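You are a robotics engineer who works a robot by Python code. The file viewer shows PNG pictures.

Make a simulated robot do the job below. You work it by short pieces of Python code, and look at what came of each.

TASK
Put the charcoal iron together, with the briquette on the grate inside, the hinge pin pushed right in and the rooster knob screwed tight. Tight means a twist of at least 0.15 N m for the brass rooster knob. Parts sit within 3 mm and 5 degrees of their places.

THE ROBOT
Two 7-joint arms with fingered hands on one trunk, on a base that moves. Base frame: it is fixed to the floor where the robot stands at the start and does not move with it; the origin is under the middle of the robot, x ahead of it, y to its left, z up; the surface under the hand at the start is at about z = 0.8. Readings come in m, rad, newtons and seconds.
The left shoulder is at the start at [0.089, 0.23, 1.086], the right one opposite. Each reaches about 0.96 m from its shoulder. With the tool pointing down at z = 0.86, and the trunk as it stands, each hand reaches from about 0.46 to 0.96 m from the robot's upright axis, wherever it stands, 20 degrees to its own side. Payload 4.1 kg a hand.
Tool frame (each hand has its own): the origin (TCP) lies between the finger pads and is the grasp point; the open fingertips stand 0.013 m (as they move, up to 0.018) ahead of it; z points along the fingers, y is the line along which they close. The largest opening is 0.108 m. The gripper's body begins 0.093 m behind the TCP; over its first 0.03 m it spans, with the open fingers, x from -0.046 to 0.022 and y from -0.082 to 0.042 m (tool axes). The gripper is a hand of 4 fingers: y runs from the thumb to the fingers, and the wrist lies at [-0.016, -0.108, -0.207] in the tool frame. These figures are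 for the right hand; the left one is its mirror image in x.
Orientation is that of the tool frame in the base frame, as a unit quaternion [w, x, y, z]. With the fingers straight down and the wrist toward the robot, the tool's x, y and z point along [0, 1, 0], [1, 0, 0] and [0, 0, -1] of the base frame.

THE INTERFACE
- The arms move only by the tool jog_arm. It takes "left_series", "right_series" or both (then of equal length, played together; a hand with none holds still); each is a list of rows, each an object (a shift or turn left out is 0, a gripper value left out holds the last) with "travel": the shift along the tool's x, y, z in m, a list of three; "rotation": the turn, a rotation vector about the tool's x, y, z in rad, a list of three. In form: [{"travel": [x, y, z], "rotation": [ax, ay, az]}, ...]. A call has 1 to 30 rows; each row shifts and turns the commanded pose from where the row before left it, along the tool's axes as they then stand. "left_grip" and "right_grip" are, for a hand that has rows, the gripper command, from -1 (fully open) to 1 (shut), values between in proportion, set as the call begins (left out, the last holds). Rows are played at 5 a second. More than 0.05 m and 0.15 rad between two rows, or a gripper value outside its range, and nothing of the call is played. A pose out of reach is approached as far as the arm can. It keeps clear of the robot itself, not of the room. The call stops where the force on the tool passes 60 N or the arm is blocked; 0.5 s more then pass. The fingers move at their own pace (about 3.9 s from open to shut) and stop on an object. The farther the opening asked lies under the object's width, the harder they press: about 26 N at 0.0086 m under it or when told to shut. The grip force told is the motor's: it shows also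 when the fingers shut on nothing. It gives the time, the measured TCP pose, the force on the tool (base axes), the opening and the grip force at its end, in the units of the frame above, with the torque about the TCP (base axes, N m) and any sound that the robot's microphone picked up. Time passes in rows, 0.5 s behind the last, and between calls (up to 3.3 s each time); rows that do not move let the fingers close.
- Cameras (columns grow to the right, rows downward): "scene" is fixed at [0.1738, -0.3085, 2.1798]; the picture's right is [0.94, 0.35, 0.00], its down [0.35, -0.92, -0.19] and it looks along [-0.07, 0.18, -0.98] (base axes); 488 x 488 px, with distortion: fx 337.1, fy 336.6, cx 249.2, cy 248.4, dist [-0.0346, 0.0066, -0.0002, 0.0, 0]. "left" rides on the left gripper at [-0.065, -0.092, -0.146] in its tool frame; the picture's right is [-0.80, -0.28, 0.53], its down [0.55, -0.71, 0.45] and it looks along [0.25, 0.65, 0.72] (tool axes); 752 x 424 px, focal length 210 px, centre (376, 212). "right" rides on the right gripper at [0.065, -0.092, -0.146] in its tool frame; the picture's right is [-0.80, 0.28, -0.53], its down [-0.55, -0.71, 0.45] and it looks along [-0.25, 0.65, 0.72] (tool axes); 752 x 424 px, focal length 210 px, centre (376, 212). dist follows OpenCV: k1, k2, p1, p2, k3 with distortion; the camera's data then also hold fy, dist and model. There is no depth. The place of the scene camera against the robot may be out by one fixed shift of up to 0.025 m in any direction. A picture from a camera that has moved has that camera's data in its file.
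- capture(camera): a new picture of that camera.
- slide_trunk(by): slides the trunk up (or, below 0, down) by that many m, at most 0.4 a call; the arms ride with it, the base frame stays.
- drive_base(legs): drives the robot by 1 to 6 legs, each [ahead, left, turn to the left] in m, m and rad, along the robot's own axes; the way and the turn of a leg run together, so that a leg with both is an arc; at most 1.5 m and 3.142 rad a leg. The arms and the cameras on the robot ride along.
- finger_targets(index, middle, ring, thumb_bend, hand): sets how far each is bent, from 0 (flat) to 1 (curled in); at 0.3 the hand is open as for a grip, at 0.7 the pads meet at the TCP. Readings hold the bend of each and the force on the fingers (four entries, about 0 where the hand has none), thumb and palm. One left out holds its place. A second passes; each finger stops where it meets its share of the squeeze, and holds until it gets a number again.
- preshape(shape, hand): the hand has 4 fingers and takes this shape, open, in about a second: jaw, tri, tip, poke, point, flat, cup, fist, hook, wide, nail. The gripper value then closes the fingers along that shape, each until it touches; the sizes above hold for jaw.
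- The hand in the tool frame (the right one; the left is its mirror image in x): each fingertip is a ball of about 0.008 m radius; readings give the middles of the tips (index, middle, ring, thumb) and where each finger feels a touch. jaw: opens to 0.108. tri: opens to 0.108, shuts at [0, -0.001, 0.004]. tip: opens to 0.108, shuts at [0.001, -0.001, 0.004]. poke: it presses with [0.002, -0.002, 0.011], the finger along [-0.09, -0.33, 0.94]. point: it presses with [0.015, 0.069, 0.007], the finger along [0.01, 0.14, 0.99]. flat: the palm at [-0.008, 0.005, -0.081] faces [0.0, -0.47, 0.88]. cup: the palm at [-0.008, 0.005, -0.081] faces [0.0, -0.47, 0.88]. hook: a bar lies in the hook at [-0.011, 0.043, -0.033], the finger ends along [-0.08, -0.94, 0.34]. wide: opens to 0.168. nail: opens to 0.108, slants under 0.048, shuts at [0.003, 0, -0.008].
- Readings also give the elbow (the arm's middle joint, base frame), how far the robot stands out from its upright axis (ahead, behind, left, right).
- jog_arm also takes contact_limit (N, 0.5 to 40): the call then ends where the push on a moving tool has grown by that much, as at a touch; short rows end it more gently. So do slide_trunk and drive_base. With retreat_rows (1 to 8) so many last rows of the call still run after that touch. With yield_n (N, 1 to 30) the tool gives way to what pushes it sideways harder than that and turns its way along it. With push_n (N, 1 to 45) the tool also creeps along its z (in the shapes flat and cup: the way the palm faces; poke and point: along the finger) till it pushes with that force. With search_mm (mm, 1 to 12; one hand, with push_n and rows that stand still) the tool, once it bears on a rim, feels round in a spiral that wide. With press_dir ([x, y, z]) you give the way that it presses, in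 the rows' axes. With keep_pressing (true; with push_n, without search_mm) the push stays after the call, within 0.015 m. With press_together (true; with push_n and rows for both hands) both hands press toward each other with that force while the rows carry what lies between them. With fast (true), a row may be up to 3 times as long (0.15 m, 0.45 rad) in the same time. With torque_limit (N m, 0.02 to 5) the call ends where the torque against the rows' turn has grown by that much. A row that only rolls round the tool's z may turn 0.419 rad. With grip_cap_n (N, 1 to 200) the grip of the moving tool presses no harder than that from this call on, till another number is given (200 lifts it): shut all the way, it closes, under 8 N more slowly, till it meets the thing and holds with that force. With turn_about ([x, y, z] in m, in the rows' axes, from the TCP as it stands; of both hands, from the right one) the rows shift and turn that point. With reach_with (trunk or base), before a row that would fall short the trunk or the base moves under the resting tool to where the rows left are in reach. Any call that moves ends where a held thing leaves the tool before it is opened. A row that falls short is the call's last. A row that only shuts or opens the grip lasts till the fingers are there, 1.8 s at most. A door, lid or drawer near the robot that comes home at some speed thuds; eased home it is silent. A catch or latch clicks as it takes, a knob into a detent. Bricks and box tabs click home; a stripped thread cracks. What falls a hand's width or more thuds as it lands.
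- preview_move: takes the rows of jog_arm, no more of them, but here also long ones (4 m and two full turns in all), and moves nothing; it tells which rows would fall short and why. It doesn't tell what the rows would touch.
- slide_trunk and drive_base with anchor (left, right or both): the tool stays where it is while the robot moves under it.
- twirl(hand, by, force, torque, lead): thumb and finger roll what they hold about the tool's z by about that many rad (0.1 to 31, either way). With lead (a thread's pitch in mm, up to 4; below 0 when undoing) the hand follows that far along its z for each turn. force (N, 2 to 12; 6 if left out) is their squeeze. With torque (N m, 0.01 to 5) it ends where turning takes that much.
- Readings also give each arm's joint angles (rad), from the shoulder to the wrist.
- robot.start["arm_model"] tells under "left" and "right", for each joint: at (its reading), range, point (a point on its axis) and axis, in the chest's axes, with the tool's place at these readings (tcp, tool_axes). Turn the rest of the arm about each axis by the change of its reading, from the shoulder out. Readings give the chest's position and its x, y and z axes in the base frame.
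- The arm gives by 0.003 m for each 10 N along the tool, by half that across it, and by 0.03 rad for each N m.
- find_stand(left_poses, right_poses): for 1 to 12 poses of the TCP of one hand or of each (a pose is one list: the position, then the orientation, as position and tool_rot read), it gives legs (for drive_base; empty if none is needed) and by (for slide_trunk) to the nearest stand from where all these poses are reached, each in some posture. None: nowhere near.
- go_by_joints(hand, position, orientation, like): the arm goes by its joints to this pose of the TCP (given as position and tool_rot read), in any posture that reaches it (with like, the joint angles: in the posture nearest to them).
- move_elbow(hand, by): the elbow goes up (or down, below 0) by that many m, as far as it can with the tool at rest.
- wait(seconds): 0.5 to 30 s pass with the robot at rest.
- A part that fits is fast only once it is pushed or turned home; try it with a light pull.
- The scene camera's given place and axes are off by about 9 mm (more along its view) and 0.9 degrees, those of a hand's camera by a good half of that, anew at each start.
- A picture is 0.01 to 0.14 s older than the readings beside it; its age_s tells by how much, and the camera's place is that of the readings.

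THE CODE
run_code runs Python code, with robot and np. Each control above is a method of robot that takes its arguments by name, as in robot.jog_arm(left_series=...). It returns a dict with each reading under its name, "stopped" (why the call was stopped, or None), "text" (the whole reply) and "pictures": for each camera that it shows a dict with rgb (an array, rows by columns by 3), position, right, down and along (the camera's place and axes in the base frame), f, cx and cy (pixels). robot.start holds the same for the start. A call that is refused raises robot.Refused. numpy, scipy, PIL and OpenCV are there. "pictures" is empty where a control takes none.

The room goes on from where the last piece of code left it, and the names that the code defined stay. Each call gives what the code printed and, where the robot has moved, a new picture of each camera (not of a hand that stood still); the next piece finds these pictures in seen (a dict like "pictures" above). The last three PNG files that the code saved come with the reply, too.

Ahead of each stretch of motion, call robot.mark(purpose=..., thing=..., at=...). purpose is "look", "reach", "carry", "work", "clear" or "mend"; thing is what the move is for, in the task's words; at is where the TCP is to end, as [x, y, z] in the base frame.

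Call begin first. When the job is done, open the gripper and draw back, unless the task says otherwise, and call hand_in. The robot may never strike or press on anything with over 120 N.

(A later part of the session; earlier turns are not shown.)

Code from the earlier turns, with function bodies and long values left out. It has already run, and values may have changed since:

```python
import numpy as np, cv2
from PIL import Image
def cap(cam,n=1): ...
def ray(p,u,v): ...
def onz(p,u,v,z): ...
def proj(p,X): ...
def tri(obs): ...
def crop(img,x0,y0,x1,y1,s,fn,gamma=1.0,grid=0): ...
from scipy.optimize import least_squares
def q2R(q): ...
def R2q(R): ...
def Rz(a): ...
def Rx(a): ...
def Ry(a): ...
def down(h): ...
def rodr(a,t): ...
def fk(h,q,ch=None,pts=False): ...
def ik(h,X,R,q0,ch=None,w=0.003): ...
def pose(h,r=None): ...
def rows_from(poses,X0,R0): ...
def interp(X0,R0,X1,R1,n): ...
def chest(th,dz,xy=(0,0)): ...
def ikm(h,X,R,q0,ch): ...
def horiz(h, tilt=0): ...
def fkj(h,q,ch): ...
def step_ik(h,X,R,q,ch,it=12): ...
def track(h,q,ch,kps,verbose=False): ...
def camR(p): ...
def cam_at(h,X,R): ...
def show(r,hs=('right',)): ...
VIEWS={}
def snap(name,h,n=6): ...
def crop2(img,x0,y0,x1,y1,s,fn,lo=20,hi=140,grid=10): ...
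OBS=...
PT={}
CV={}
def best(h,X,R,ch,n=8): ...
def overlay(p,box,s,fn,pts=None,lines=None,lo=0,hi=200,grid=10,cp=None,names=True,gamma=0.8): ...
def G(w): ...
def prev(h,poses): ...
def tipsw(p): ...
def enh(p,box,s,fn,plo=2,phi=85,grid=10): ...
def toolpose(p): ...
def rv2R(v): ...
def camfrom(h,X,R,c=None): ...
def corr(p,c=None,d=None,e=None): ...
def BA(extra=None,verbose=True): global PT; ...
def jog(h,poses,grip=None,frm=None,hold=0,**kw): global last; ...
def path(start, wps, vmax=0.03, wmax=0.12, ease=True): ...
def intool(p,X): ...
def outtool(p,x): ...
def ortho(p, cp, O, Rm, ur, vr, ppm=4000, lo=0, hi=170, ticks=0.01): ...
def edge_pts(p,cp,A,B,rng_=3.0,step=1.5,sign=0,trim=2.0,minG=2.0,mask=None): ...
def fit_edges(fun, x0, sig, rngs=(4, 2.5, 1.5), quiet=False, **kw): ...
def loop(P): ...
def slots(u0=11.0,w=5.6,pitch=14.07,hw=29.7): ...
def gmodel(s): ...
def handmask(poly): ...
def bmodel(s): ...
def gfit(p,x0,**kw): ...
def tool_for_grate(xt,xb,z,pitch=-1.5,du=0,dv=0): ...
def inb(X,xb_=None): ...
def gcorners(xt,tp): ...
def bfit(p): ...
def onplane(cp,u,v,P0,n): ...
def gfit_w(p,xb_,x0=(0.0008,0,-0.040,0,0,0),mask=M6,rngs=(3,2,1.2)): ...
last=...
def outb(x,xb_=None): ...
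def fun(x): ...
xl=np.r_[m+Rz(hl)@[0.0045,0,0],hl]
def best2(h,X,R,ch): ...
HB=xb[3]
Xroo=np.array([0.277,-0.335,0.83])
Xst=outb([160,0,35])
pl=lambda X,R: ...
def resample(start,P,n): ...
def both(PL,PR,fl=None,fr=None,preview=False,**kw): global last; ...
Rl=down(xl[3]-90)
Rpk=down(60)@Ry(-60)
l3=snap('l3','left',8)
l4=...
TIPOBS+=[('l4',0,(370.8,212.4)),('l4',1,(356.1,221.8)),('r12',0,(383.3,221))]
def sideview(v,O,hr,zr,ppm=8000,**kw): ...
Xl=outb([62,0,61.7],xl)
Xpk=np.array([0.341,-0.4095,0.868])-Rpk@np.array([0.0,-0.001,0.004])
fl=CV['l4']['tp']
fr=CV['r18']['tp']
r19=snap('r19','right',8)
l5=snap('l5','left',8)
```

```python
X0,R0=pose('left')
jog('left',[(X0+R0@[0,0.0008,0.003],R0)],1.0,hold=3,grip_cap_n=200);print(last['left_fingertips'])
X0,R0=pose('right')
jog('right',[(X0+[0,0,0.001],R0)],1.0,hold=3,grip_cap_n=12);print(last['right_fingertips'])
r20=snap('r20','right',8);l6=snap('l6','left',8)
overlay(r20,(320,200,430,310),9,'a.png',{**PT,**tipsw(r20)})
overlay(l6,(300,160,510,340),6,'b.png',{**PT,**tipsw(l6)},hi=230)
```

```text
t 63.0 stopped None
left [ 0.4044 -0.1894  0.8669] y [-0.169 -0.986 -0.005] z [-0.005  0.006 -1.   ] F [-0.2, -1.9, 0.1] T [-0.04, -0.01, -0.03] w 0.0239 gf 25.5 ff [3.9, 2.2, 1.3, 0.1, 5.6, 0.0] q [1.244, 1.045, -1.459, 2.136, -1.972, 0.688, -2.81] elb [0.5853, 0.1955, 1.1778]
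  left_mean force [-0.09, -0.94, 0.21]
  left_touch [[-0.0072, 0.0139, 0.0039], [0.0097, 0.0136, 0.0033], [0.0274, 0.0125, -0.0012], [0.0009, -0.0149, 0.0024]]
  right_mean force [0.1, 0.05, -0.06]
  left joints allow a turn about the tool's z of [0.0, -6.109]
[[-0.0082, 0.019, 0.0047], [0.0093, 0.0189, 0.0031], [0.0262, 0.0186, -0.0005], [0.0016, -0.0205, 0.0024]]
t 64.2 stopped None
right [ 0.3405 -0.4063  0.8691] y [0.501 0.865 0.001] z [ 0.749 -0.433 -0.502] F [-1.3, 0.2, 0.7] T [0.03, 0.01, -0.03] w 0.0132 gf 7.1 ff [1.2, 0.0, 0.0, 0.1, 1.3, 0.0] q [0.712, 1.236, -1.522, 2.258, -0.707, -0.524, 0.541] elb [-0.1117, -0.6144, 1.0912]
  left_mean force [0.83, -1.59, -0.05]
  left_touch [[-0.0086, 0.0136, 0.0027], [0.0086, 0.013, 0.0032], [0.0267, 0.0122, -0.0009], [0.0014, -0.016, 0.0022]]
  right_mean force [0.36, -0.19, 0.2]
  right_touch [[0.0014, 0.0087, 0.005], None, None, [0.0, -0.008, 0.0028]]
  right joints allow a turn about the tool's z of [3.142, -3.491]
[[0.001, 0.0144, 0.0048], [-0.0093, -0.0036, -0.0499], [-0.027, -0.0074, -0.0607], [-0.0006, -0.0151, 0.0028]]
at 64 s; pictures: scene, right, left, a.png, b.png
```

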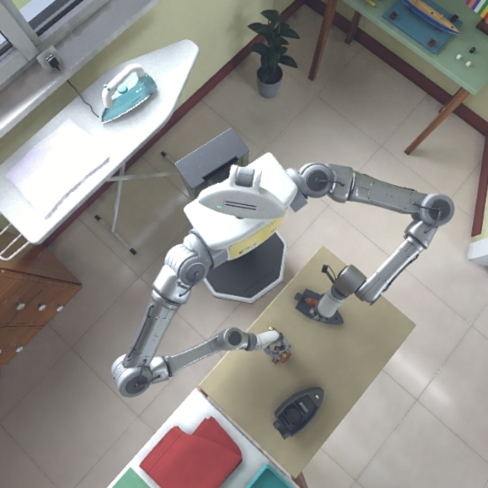

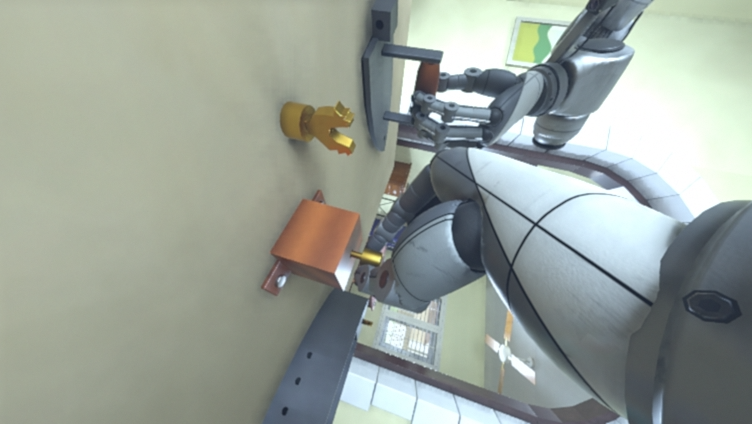

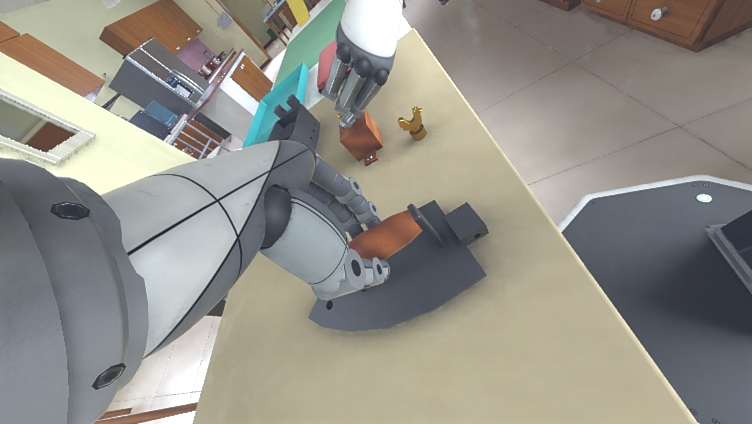

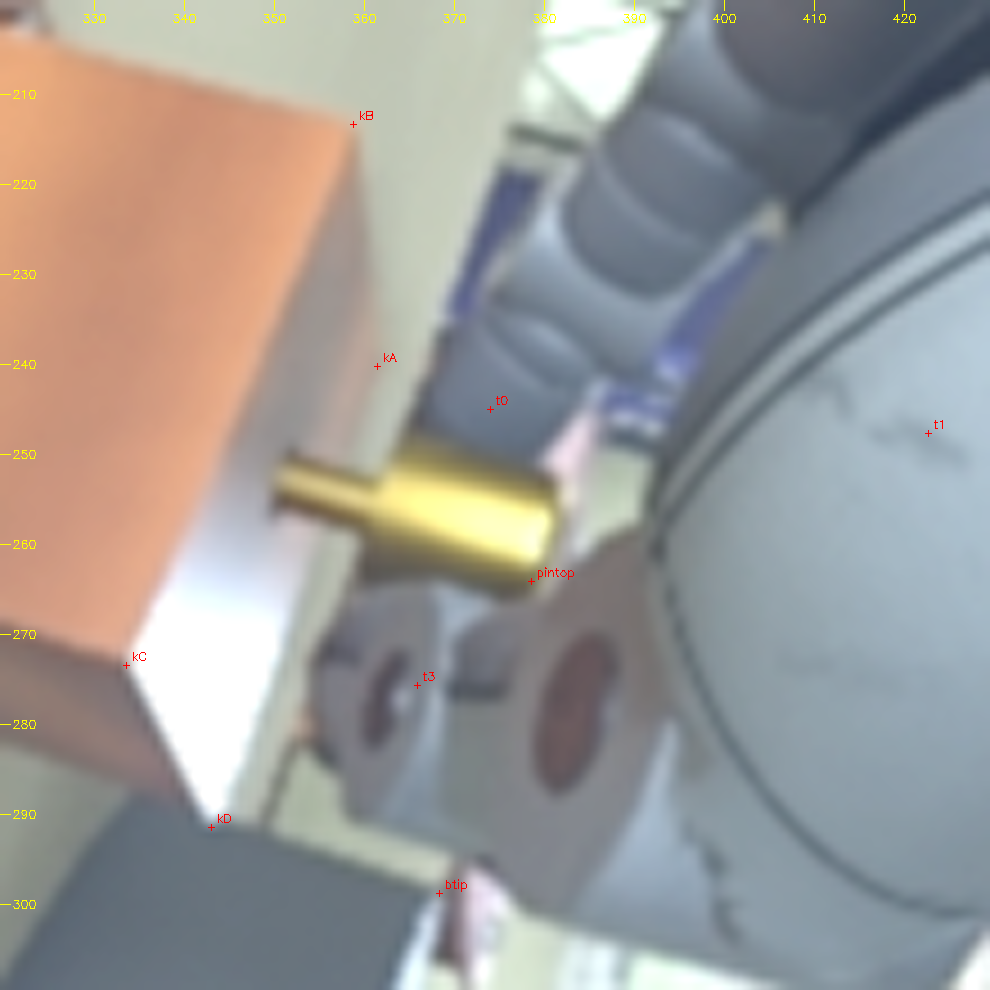

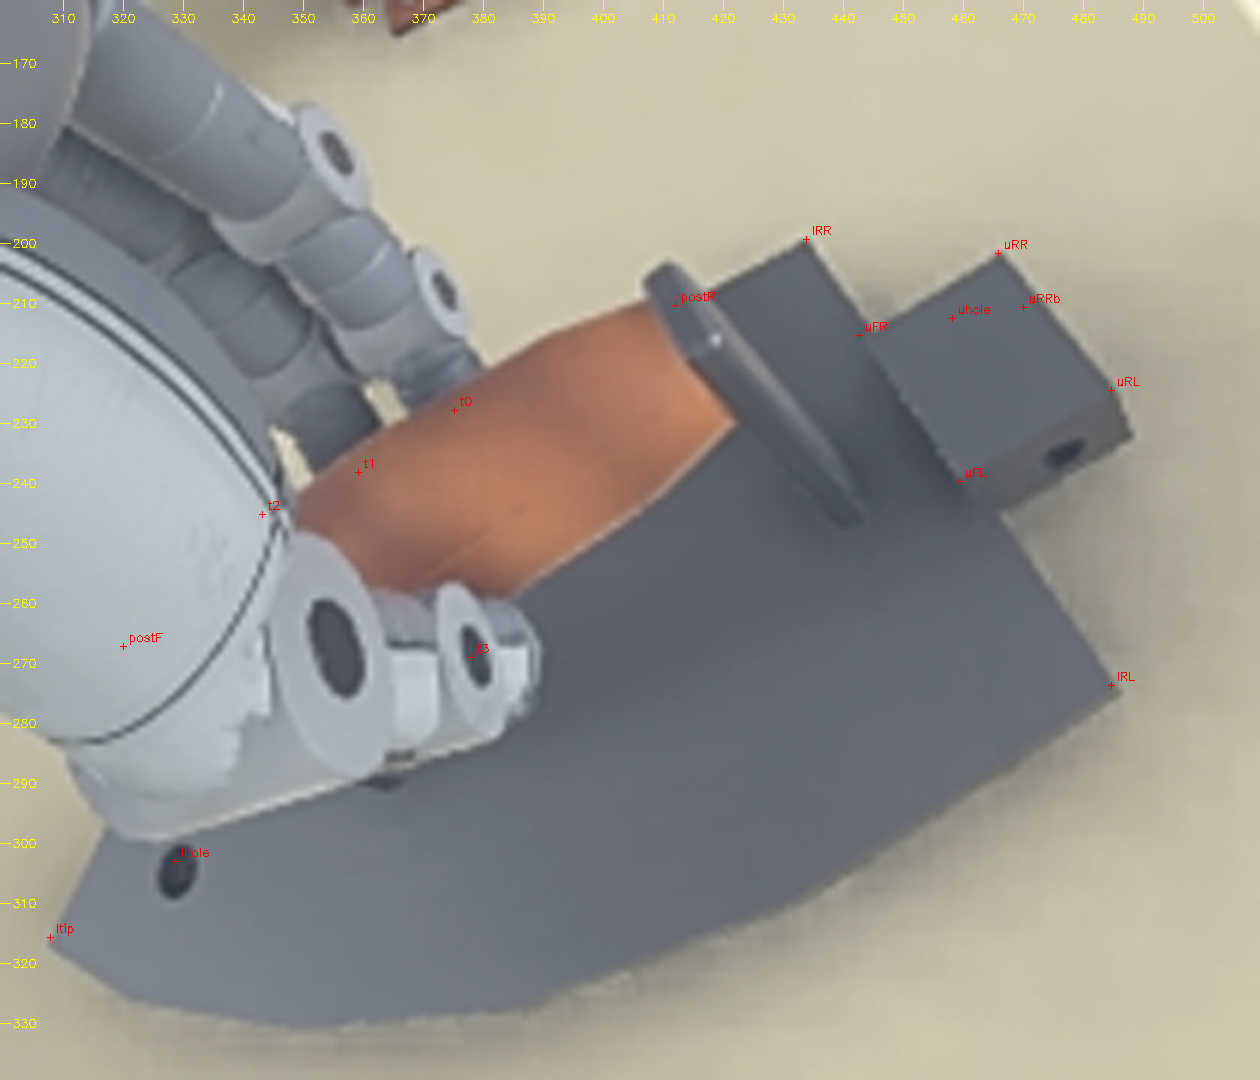

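```python
last=robot.wait(seconds=1.0);show(last,('left','right'));print(last['left_fingertips'],last['right_fingertips'])
r20=snap('r20','right',8);l6=snap('l6','left',8)
if last['left_finger forces'][3 if False else 4]>15 and last['right_finger forces'][4]>5:
    robot.mark(purpose='carry',thing='lid (left hand) and hinge pin (right hand)',at=outb([62,0,61]).tolist())
    fl=pose('left');fr=pose('right');ds=(0.003,0.009,0.018,0.029,0.041,0.053,0.064,0.072)
    both([(fl[0]+[0,0,d*1.3],fl[1]) for d in ds],[(fr[0]+[0,0,d],fr[1]) for d in ds])
    print(last['left_fingertips'],last['right_fingertips'])
    r21=snap('r21','right',8);l7=snap('l7','left',8)
    overlay(r21,(270,190,430,310),7,'a.png',tipsw(r21))
    ln=['lRR','lRL','ltip','lhole','uRR','uRL','uFL','postR']
    overlay(l7,(300,100,510,340),5,'b.png',{n:outtool(l7,intool(l6,PT[n])) for n in ln},hi=230)
```

```text
t 65.2 stopped None
left [ 0.4046 -0.1895  0.8664] y [-0.169 -0.986 -0.005] z [-0.005  0.006 -1.   ] F [0.7, -0.8, -0.2] T [-0.02, -0.01, -0.04] w 0.02 gf 26.0 ff [14.1, 7.8, 4.0, 0.0, 24.7, 0.1] q [1.243, 1.044, -1.459, 2.136, -1.974, 0.688, -2.81] elb [0.5857, 0.1947, 1.1777]
right [ 0.3405 -0.4063  0.869 ] y [0.501 0.865 0.001] z [ 0.749 -0.433 -0.502] F [-0.7, -0.8, -0.2] T [0.01, 0.02, 0.05] w 0.0162 gf 12.1 ff [9.7, 0.0, 0.1, 0.1, 9.7, 0.1] q [0.712, 1.236, -1.522, 2.257, -0.707, -0.524, 0.541] elb [-0.1117, -0.6144, 1.0912]
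  left_mean force [0.97, -1.65, 0.03]
  left_touch [[-0.0097, 0.0125, 0.0029], [0.0088, 0.013, 0.0033], [0.0266, 0.0121, -0.0018], [0.0013, -0.0152, 0.003]]
  right_mean force [0.25, -0.01, 0.26]
  right_touch [[0.0011, 0.0073, 0.0033], None, None, [0.0005, -0.0083, 0.002]]
[[-0.0084, 0.0183, 0.0041], [0.0102, 0.0179, 0.0035], [0.027, 0.0186, 0.0001], [0.0013, -0.0195, 0.0034]] [[0.0009, 0.0126, 0.004], [-0.0086, -0.0041, -0.0601], [-0.0272, -0.0059, -0.0687], [0.0003, -0.0139, 0.0016]]
t 67.3 stopped None
left [ 0.4052 -0.1877  0.9621] y [-0.169 -0.986 -0.005] z [-0.005  0.006 -1.   ] F [0.2, -0.3, -7.8] T [-0.02, 0.02, 0.02] w 0.0195 gf 26.1 ff [13.6, 8.7, 3.7, 0.0, 25.4, 0.0] q [1.407, 1.138, -1.398, 2.197, -1.728, 0.754, -2.862] elb [0.5842, 0.2076, 1.2426]
right [ 0.3401 -0.4076  0.9409] y [ 0.501  0.866 -0.006] z [ 0.748 -0.436 -0.501] F [0.1, 0.1, -0.7] T [0.02, -0.03, 0.0] w 0.0162 gf 11.6 ff [9.6, 0.0, 0.0, 0.0, 9.7, 0.1] q [0.892, 1.34, -1.581, 2.421, -0.517, -0.576, 0.476] elb [-0.1055, -0.6231, 1.1533]
  left_touch [[-0.0102, 0.0135, 0.0029], [0.0083, 0.0128, 0.0022], [0.0266, 0.0124, -0.0002], [0.0008, -0.0152, 0.0022]]
  right_touch [[0.0016, 0.008, 0.0033], None, None, [-0.0005, -0.0076, 0.0024]]
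  left joints allow a turn about the tool's z of [0.0, -5.934]
  right joints allow a turn about the tool's z of [3.142, -1.222]
[[-0.0089, 0.0176, 0.0045], [0.0084, 0.0179, 0.0042], [0.027, 0.0186, 0.0001], [0.0008, -0.021, 0.0028]] [[0.0009, 0.0126, 0.004], [-0.0091, -0.0031, -0.0632], [-0.0271, -0.0057, -0.0703], [0.0003, -0.0139, 0.0016]]
at 67 s; pictures: scene, right, left, a.png, b.png
```

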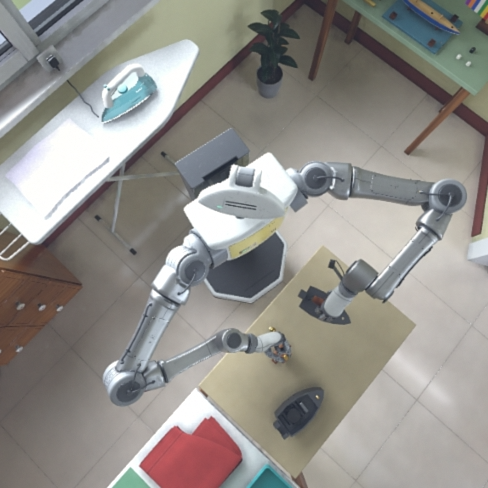

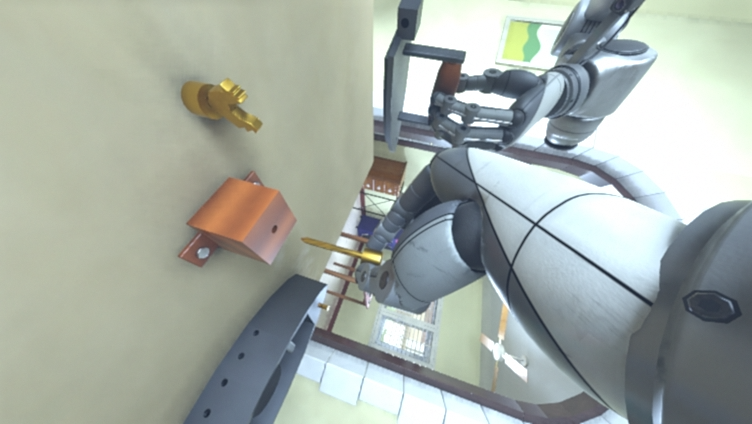

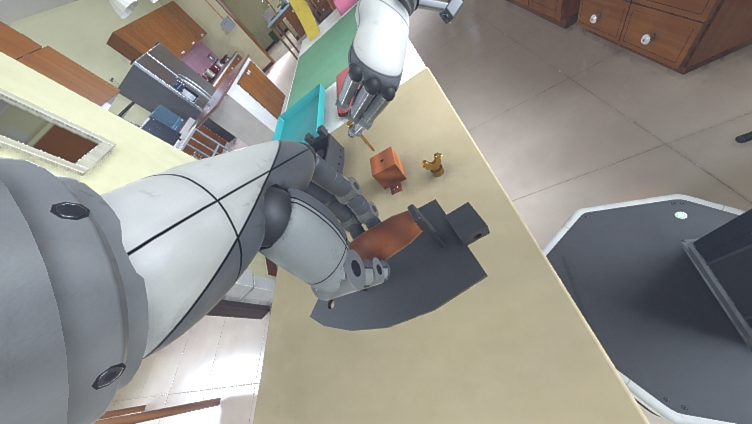

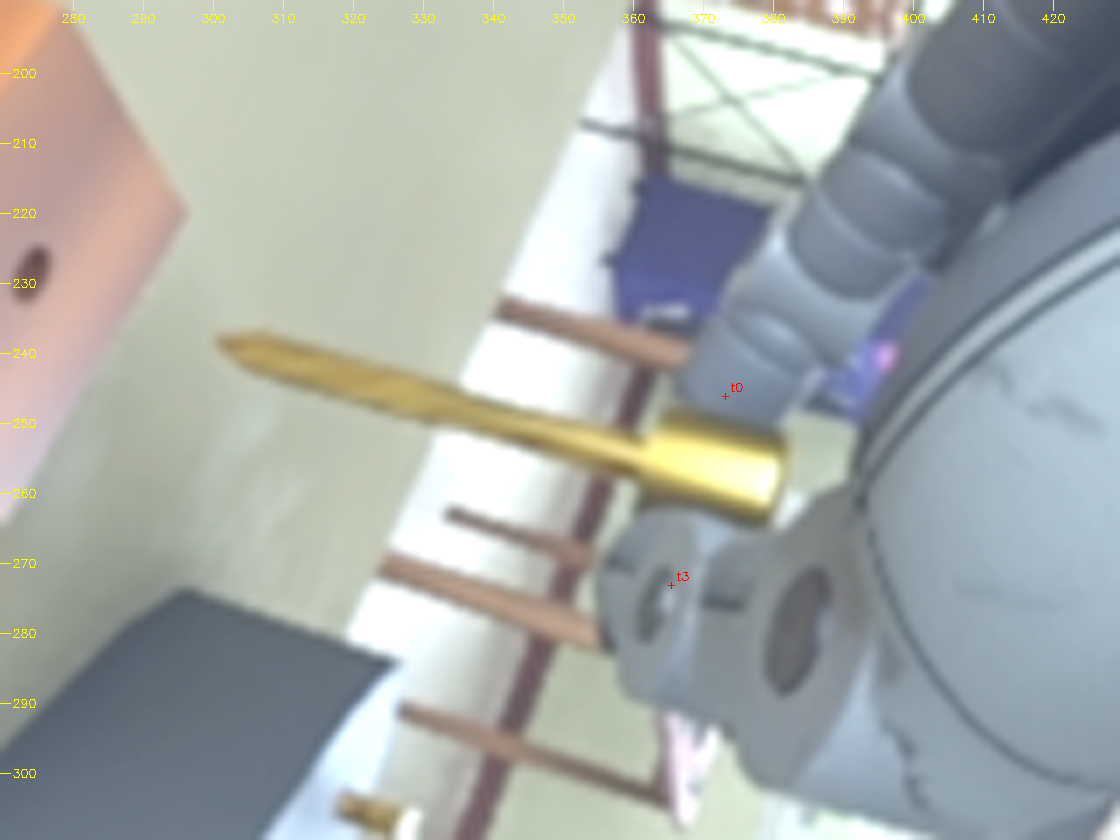

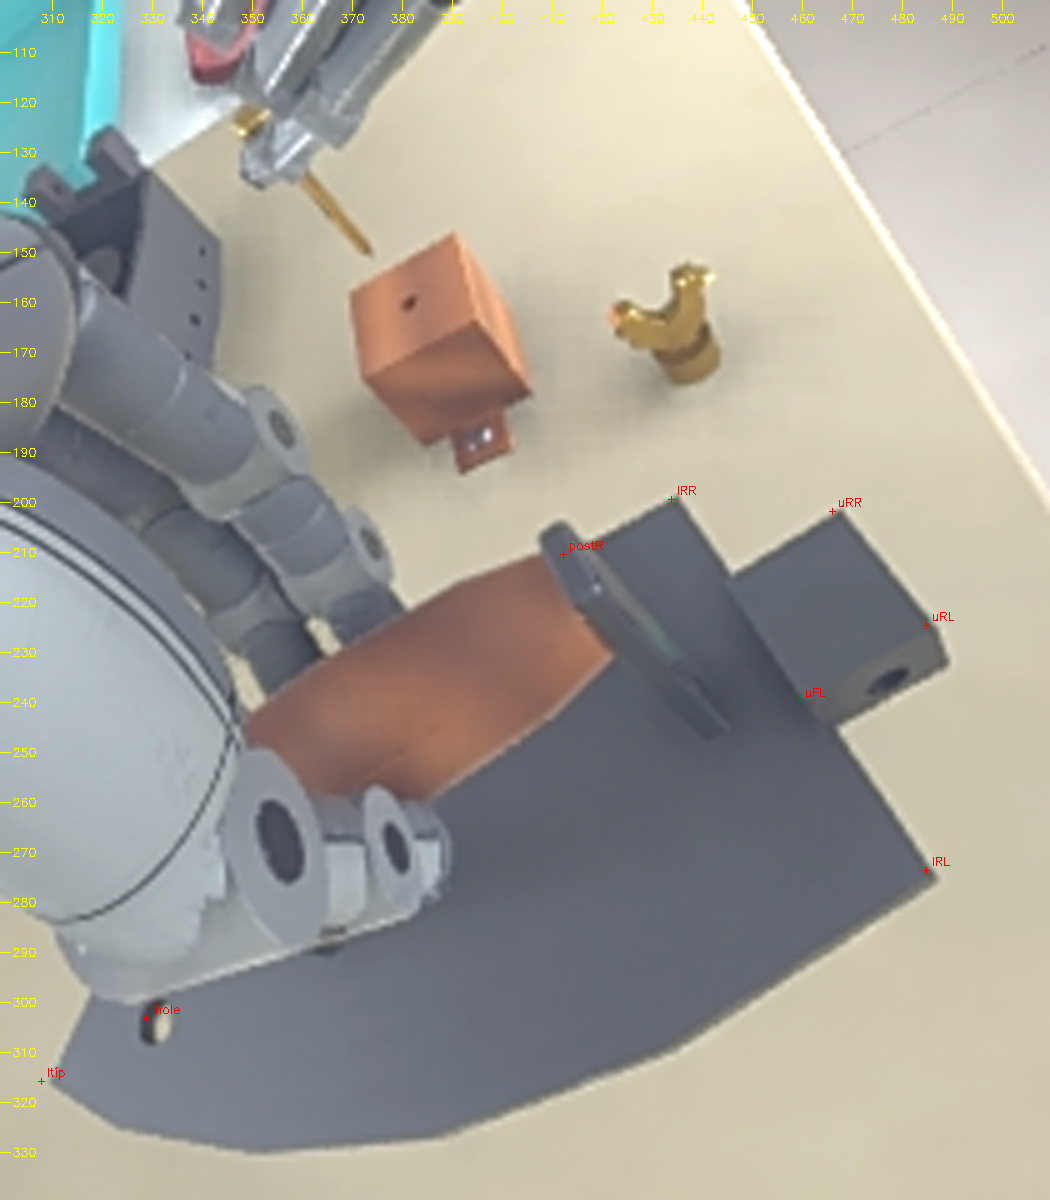

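```python
def resect(p,obs,sig=(0.0006,0.0015),P=None):
    P=P or PT;X=np.array([P[n] for n in obs]);uv=np.array(list(obs.values()))
    s=least_squares(lambda d:np.r_[((proj(corr(p,None,d),X)-uv)/0.35).ravel(),d/np.array([sig[0]]*3+[sig[1]]*3)],np.zeros(6),x_scale=0.001)
    c=corr(p,None,s.x);print('resect',(s.x*1000).round(1),(proj(c,X)-uv).round(1).tolist());return c
CV['r21']=resect(r21,{'kA':(296.6,220),'btip':(327,284.2)})
CV['l7']=resect(l7,{'kC':(390.5,145.8),'kD':(369,158.3),'kA':(372,175),'kB':(394,163)})
Xtip,e=tri([(CV['r21'],300.7,238.4),(CV['l7'],374.4,150.6)]);tp=CV['r21']['tp'];ptip=tp[1].T@(Xtip-tp[0]);print(Xtip,e,ptip)
Xh,e=tri([(CV['r21'],380.3,260.5),(CV['l7'],349,123)]);ph=tp[1].T@(Xh-tp[0]);print(Xh,e,ph,np.linalg.norm(ptip-ph),(ptip-ph)/np.linalg.norm(ptip-ph))
KP=[('right','in30',outb([-17,-105,8]),down(HB)@Ry(30)),('right','hov',outb([-17,-125,70]),down(HB)@Ry(30)),('right','end',outb([-17,-50,8]),down(HB)@Ry(30)),('right','end55',outb([-17,-70,8]),down(HB)@Ry(50)),('right','roo',Xroo,down(78))]+[('right','st%d'%a,Xst,down(a)) for a in (130,60,-20,-70)]+[('left','l2',outb([62,0,61]),down(HB-90))]
for xy in ((-0.02,-0.22),(0.02,-0.22),(0.04,-0.2)):
  for th in (-30,-22,-14):
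    ch=chest(th,0.13,xy);o=[]
    for h,n,X,R in KP:
        b=best2(h,X,R,ch if n[0] not in 'rs' else chest(th,0.25,xy));o.append(f'{n}:X' if b is None else f'{n}:{b[0]:.2f}j{b[1]}')
    print(xy,th,' '.join(o))
```

```text
resect [-0.1  0.2  0.2 -0.3 -0.8  0.3] [[-0.2, -0.1], [0.5, 0.1]]
resect [-0.2  0.4 -0.2  0.1 -0.  -0.5] [[-0.1, 0.0], [-0.1, -0.8], [-0.3, 0.5], [0.7, 0.3]]
[ 0.3389 -0.4091  0.8771] [0.0005173155121444591, 0.0005173155121445645] [ 0.0554 -0.0018  0.032 ]
[ 0.3428 -0.4078  0.9481] [7.415461612593687e-05, 7.415461612586126e-05] [-0.0075  0.001  -0.001 ] 0.07113441366428644 [ 0.8844 -0.0386  0.4651]
(-0.02, -0.22) -30 in30:X hov:X end:0.40j6 end55:X roo:0.36j4 st130:0.44j6 st60:0.89j4 st-20:0.64j6 st-70:0.33j6 l2:0.83j2
(-0.02, -0.22) -22 in30:0.27j6 hov:X end:0.48j6 end55:X roo:0.29j4 st130:0.52j6 st60:0.75j4 st-20:0.59j4 st-70:0.29j6 l2:0.67j2
(-0.02, -0.22) -14 in30:0.39j6 hov:0.32j6 end:0.53j6 end55:0.00j6 roo:0.24j4 st130:0.57j6 st60:0.63j4 st-20:0.48j4 st-70:0.26j6 l2:0.51j2
(0.02, -0.22) -30 in30:0.30j6 hov:X end:0.48j6 end55:X roo:0.28j4 st130:0.52j6 st60:0.74j4 st-20:0.57j4 st-70:0.29j6 l2:0.78j2
(0.02, -0.22) -22 in30:0.40j6 hov:0.34j6 end:0.53j6 end55:0.08j6 roo:0.22j4 st130:0.58j6 st60:0.61j4 st-20:0.47j4 st-70:0.25j6 l2:0.63j2
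(0.02, -0.22) -14 in30:0.46j6 hov:0.38j6 end:0.58j6 end55:0.22j6 roo:0.17j4 st130:0.62j6 st60:0.50j4 st-20:0.37j4 st-70:0.20j6 l2:0.48j2
(0.04, -0.2) -30 in30:0.31j6 hov:0.16j6 end:0.47j6 end55:X roo:0.23j4 st130:0.54j6 st60:0.69j4 st-20:0.51j4 st-70:0.27j6 l2:0.71j2
(0.04, -0.2) -22 in30:0.39j6 hov:0.34j6 end:0.52j6 end55:0.09j6 roo:0.18j4 st130:0.59j6 st60:0.57j4 st-20:0.41j4 st-70:0.23j6 l2:0.56j2
(0.04, -0.2) -14 in30:0.45j6 hov:0.37j6 end:0.57j6 end55:0.21j6 roo:0.14j4 st130:0.63j6 st60:0.46j4 st-20:0.40j4 st-70:0.19j6 l2:0.41j2
at 67 s; pictures: none, as the robot has not moved
```

```python
bx=np.array(last['robot x, y, heading']);th1=np.radians(-22);dth=np.degrees(th1-bx[2]);B1=np.array([0.02,-0.22,0]);B0=np.array([bx[0],bx[1],0]);print(bx,dth)
def pre(X,R): return Rz(-dth)@(np.array(X)-B1)+B0,Rz(-dth)@R
TL=pre(outb([62,12,120]),down(HB-90));TR=pre(outb([-17,-120,72]),down(HB)@Ry(27.7));print(TL[0],TR[0])
fl=pose('left');fr=pose('right')
PL=path(fl,[([0.40,-0.28,0.98],down(-75)),TL],0.025,0.1);PR=path(fr,[([0.355,-0.47,0.955],down(56)@Ry(-20)),TR],0.025,0.1)
both(PL,PR,preview=True)
q=np.array(last['right_joint angles']);CHN=(np.array(last['chest position']),np.array(last['chest axes']).T)
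for X,R in PR:
    q,e,m,j,P=step_ik('right',X,R,q,CHN,8);print(q.round(2),round(e,3),P[3].round(2))
```

```text
[-0.0011  0.0005 -0.591 ] 11.861805692231652
[ 0.3467 -0.4447  0.9808] [ 0.393  -0.5914  0.9328]
18 every row is in reach
left fingertips at the last pose, as now bent (base frame): [[0.354, -0.463, 0.976], [0.366, -0.45, 0.976], [0.378, -0.436, 0.98], [0.332, -0.43, 0.977]]
right fingertips at the last pose, as now bent (base frame): [[0.4, -0.578, 0.929], [0.419, -0.616, 0.984], [0.432, -0.631, 0.982], [0.383, -0.599, 0.93]]
[ 0.94  1.35 -1.61  2.41 -0.49 -0.55  0.5 ] 0.0 [-0.1  -0.62  1.17]
[ 1.03  1.37 -1.67  2.41 -0.39 -0.52  0.52] 0.0 [-0.1  -0.63  1.19]
[ 1.16  1.4  -1.75  2.41 -0.25 -0.46  0.52] 0.0 [-0.09 -0.63  1.21]
[ 1.29  1.41 -1.84  2.39 -0.1  -0.39  0.52] 0.0 [-0.08 -0.63  1.24]
[ 1.44  1.41 -1.95  2.37  0.06 -0.31  0.49] 0.0 [-0.07 -0.62  1.27]
[ 1.6   1.39 -2.08  2.33  0.24 -0.23  0.45] 0.0 [-0.06 -0.62  1.3 ]
[ 1.77  1.35 -2.24  2.29  0.44 -0.13  0.39] 0.0 [-0.04 -0.61  1.33]
[ 1.94  1.27 -2.43  2.22  0.6   0.    0.37] 0.0 [-0.02 -0.59  1.36]
[ 2.04  1.18 -2.57  2.12  0.54  0.18  0.54] 0.013 [ 0.01 -0.58  1.39]
[ 2.01  1.15 -2.57  1.96  0.23  0.35  0.91] 0.005 [ 0.02 -0.58  1.38]
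[ 1.88  1.18 -2.41  1.79 -0.08  0.53  1.27] 0.0 [ 0.02 -0.59  1.35]
[ 1.75  1.18 -2.23  1.64 -0.26  0.71  1.48] 0.0 [ 0.02 -0.6   1.32]
[ 1.64  1.16 -2.09  1.49 -0.33  0.87  1.59] 0.0 [ 0.03 -0.61  1.29]
[ 1.55  1.11 -1.99  1.34 -0.36  1.03  1.65] 0.0 [ 0.04 -0.61  1.27]
[ 1.49  1.05 -1.92  1.17 -0.37  1.19  1.7 ] 0.0 [ 0.06 -0.61  1.24]
[ 1.43  0.97 -1.88  0.97 -0.36  1.35  1.72] 0.0 [ 0.09 -0.6   1.22]
[ 1.39  0.89 -1.86  0.8  -0.35  1.48  1.73] 0.0 [ 0.11 -0.59  1.2 ]
[ 1.37  0.85 -1.85  0.71 -0.35  1.55  1.73] 0.0 [ 0.12 -0.59  1.18]
at 67 s; pictures: scene
```

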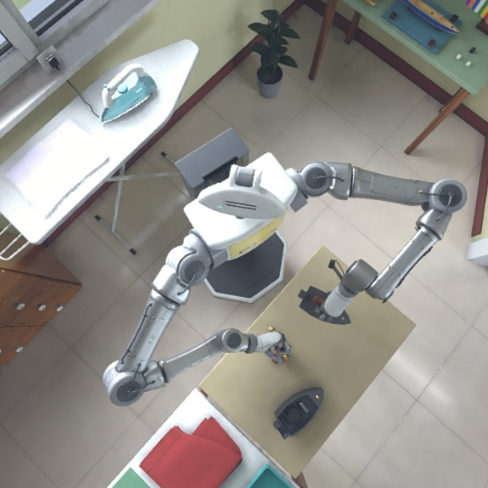

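```python
both(PL,PR)
ok=not last['stopped'] and np.linalg.norm(pose('right')[0]-TR[0])<0.012 and np.linalg.norm(pose('left')[0]-TL[0])<0.012 and last['left_ft_force'][2]<-5 and last['right_finger forces'][4]>5
print(ok)
r22=snap('r22','right',6);l8=snap('l8','left',6)
```

```text
t 72.4 stopped None
left [ 0.3469 -0.4436  0.9798] y [ 0.75  -0.662  0.006] z [ 0.001 -0.008 -1.   ] F [0.2, -0.6, -7.1] T [-0.01, 0.02, -0.02] w 0.0192 gf 25.9 ff [13.3, 8.3, 3.8, 0.0, 25.1, 0.0] q [1.679, 0.281, -1.318, 1.613, -2.135, 1.496, -1.569] elb [0.4903, -0.1099, 1.2432]
right [ 0.3934 -0.5896  0.9335] y [0.663 0.749 0.002] z [-0.343  0.306 -0.888] F [-1.3, 0.1, 0.2] T [0.0, 0.03, 0.0] w 0.0159 gf 11.9 ff [9.4, 0.1, 0.0, 0.0, 9.5, 0.1] q [1.597, 0.843, -2.4, 0.894, 0.087, 1.424, 1.548] elb [0.1318, -0.5799, 1.2458]
  left_touch [[-0.0083, 0.0122, 0.0032], [0.0097, 0.0121, 0.0026], [0.026, 0.0124, -0.001], [0.0019, -0.0167, 0.001]]
  right_touch [[0.0012, 0.0079, 0.0033], None, None, [-0.0003, -0.0085, 0.0021]]
  left joints allow a turn about the tool's z of [1.047, -1.571]
  right joints allow a turn about the tool's z of [1.222, -0.349]
True
at 72 s; pictures: scene, right, left
```

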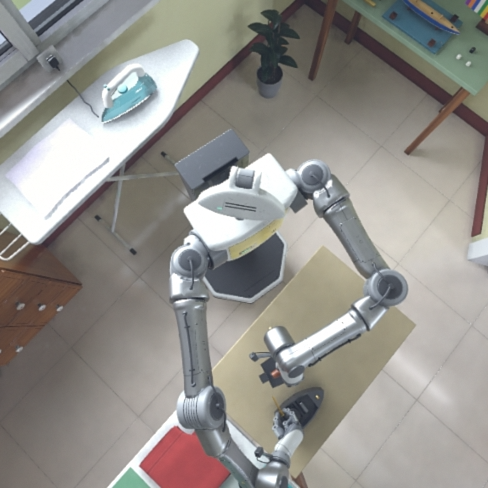

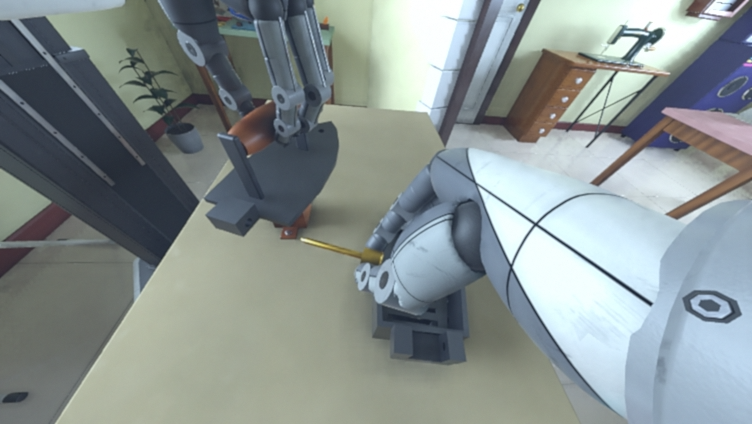

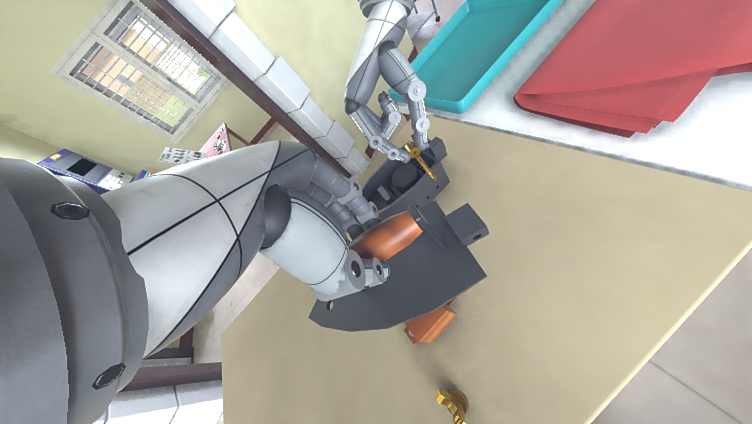

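```python
last=robot.drive_base(legs=[[0.122,-0.185,float(np.radians(dth))]]);show(last,('left','right'));print(last['robot x, y, heading'])
r23=snap('r23','right',8);l9=snap('l9','left',8)
bn=['oRL','oRR','oRLb','btip','iRL','iFL','iFR','LOF','LIF','LOR','LIR','RIF','RIR','ROR','studtop','kA','kB','kC','kD','fA','fB']
PTB={n:PT[n] for n in bn}
overlay(r23,(100,60,420,320),4,'a.png',PTB,hi=170)
overlay(l9,(290,130,620,400),4,'b.png',PTB,hi=210)
```

```text
t 74.7 stopped None
left [ 0.4583 -0.5769  0.9807] y [ 0.873 -0.488  0.001] z [-0.001 -0.003 -1.   ] F [0.0, 0.3, -7.0] T [0.03, 0.03, -0.03] w 0.0191 gf 26.2 ff [13.4, 8.6, 2.9, 0.1, 24.7, 0.0] q [1.679, 0.281, -1.316, 1.611, -2.128, 1.497, -1.574] elb [0.5311, -0.2226, 1.2422]
right [ 0.5336 -0.7087  0.9323] y [0.491 0.871 0.005] z [-0.403  0.232 -0.885] F [-0.7, -0.7, -1.0] T [-0.05, -0.02, -0.02] w 0.0159 gf 11.6 ff [9.5, 0.1, 0.0, 0.0, 9.5, 0.0] q [1.593, 0.841, -2.398, 0.888, 0.091, 1.431, 1.548] elb [0.2786, -0.7535, 1.2445]
  left_touch [[-0.0092, 0.0129, 0.0033], [0.0102, 0.0134, 0.0033], [0.0264, 0.0126, -0.0006], [0.0002, -0.0157, 0.0022]]
  right_touch [[0.0009, 0.0077, 0.0029], None, None, [-0.0001, -0.0079, 0.0017]]
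[0.0252, -0.214, -0.378]
at 75 s; pictures: scene, right, left, a.png, b.png
```

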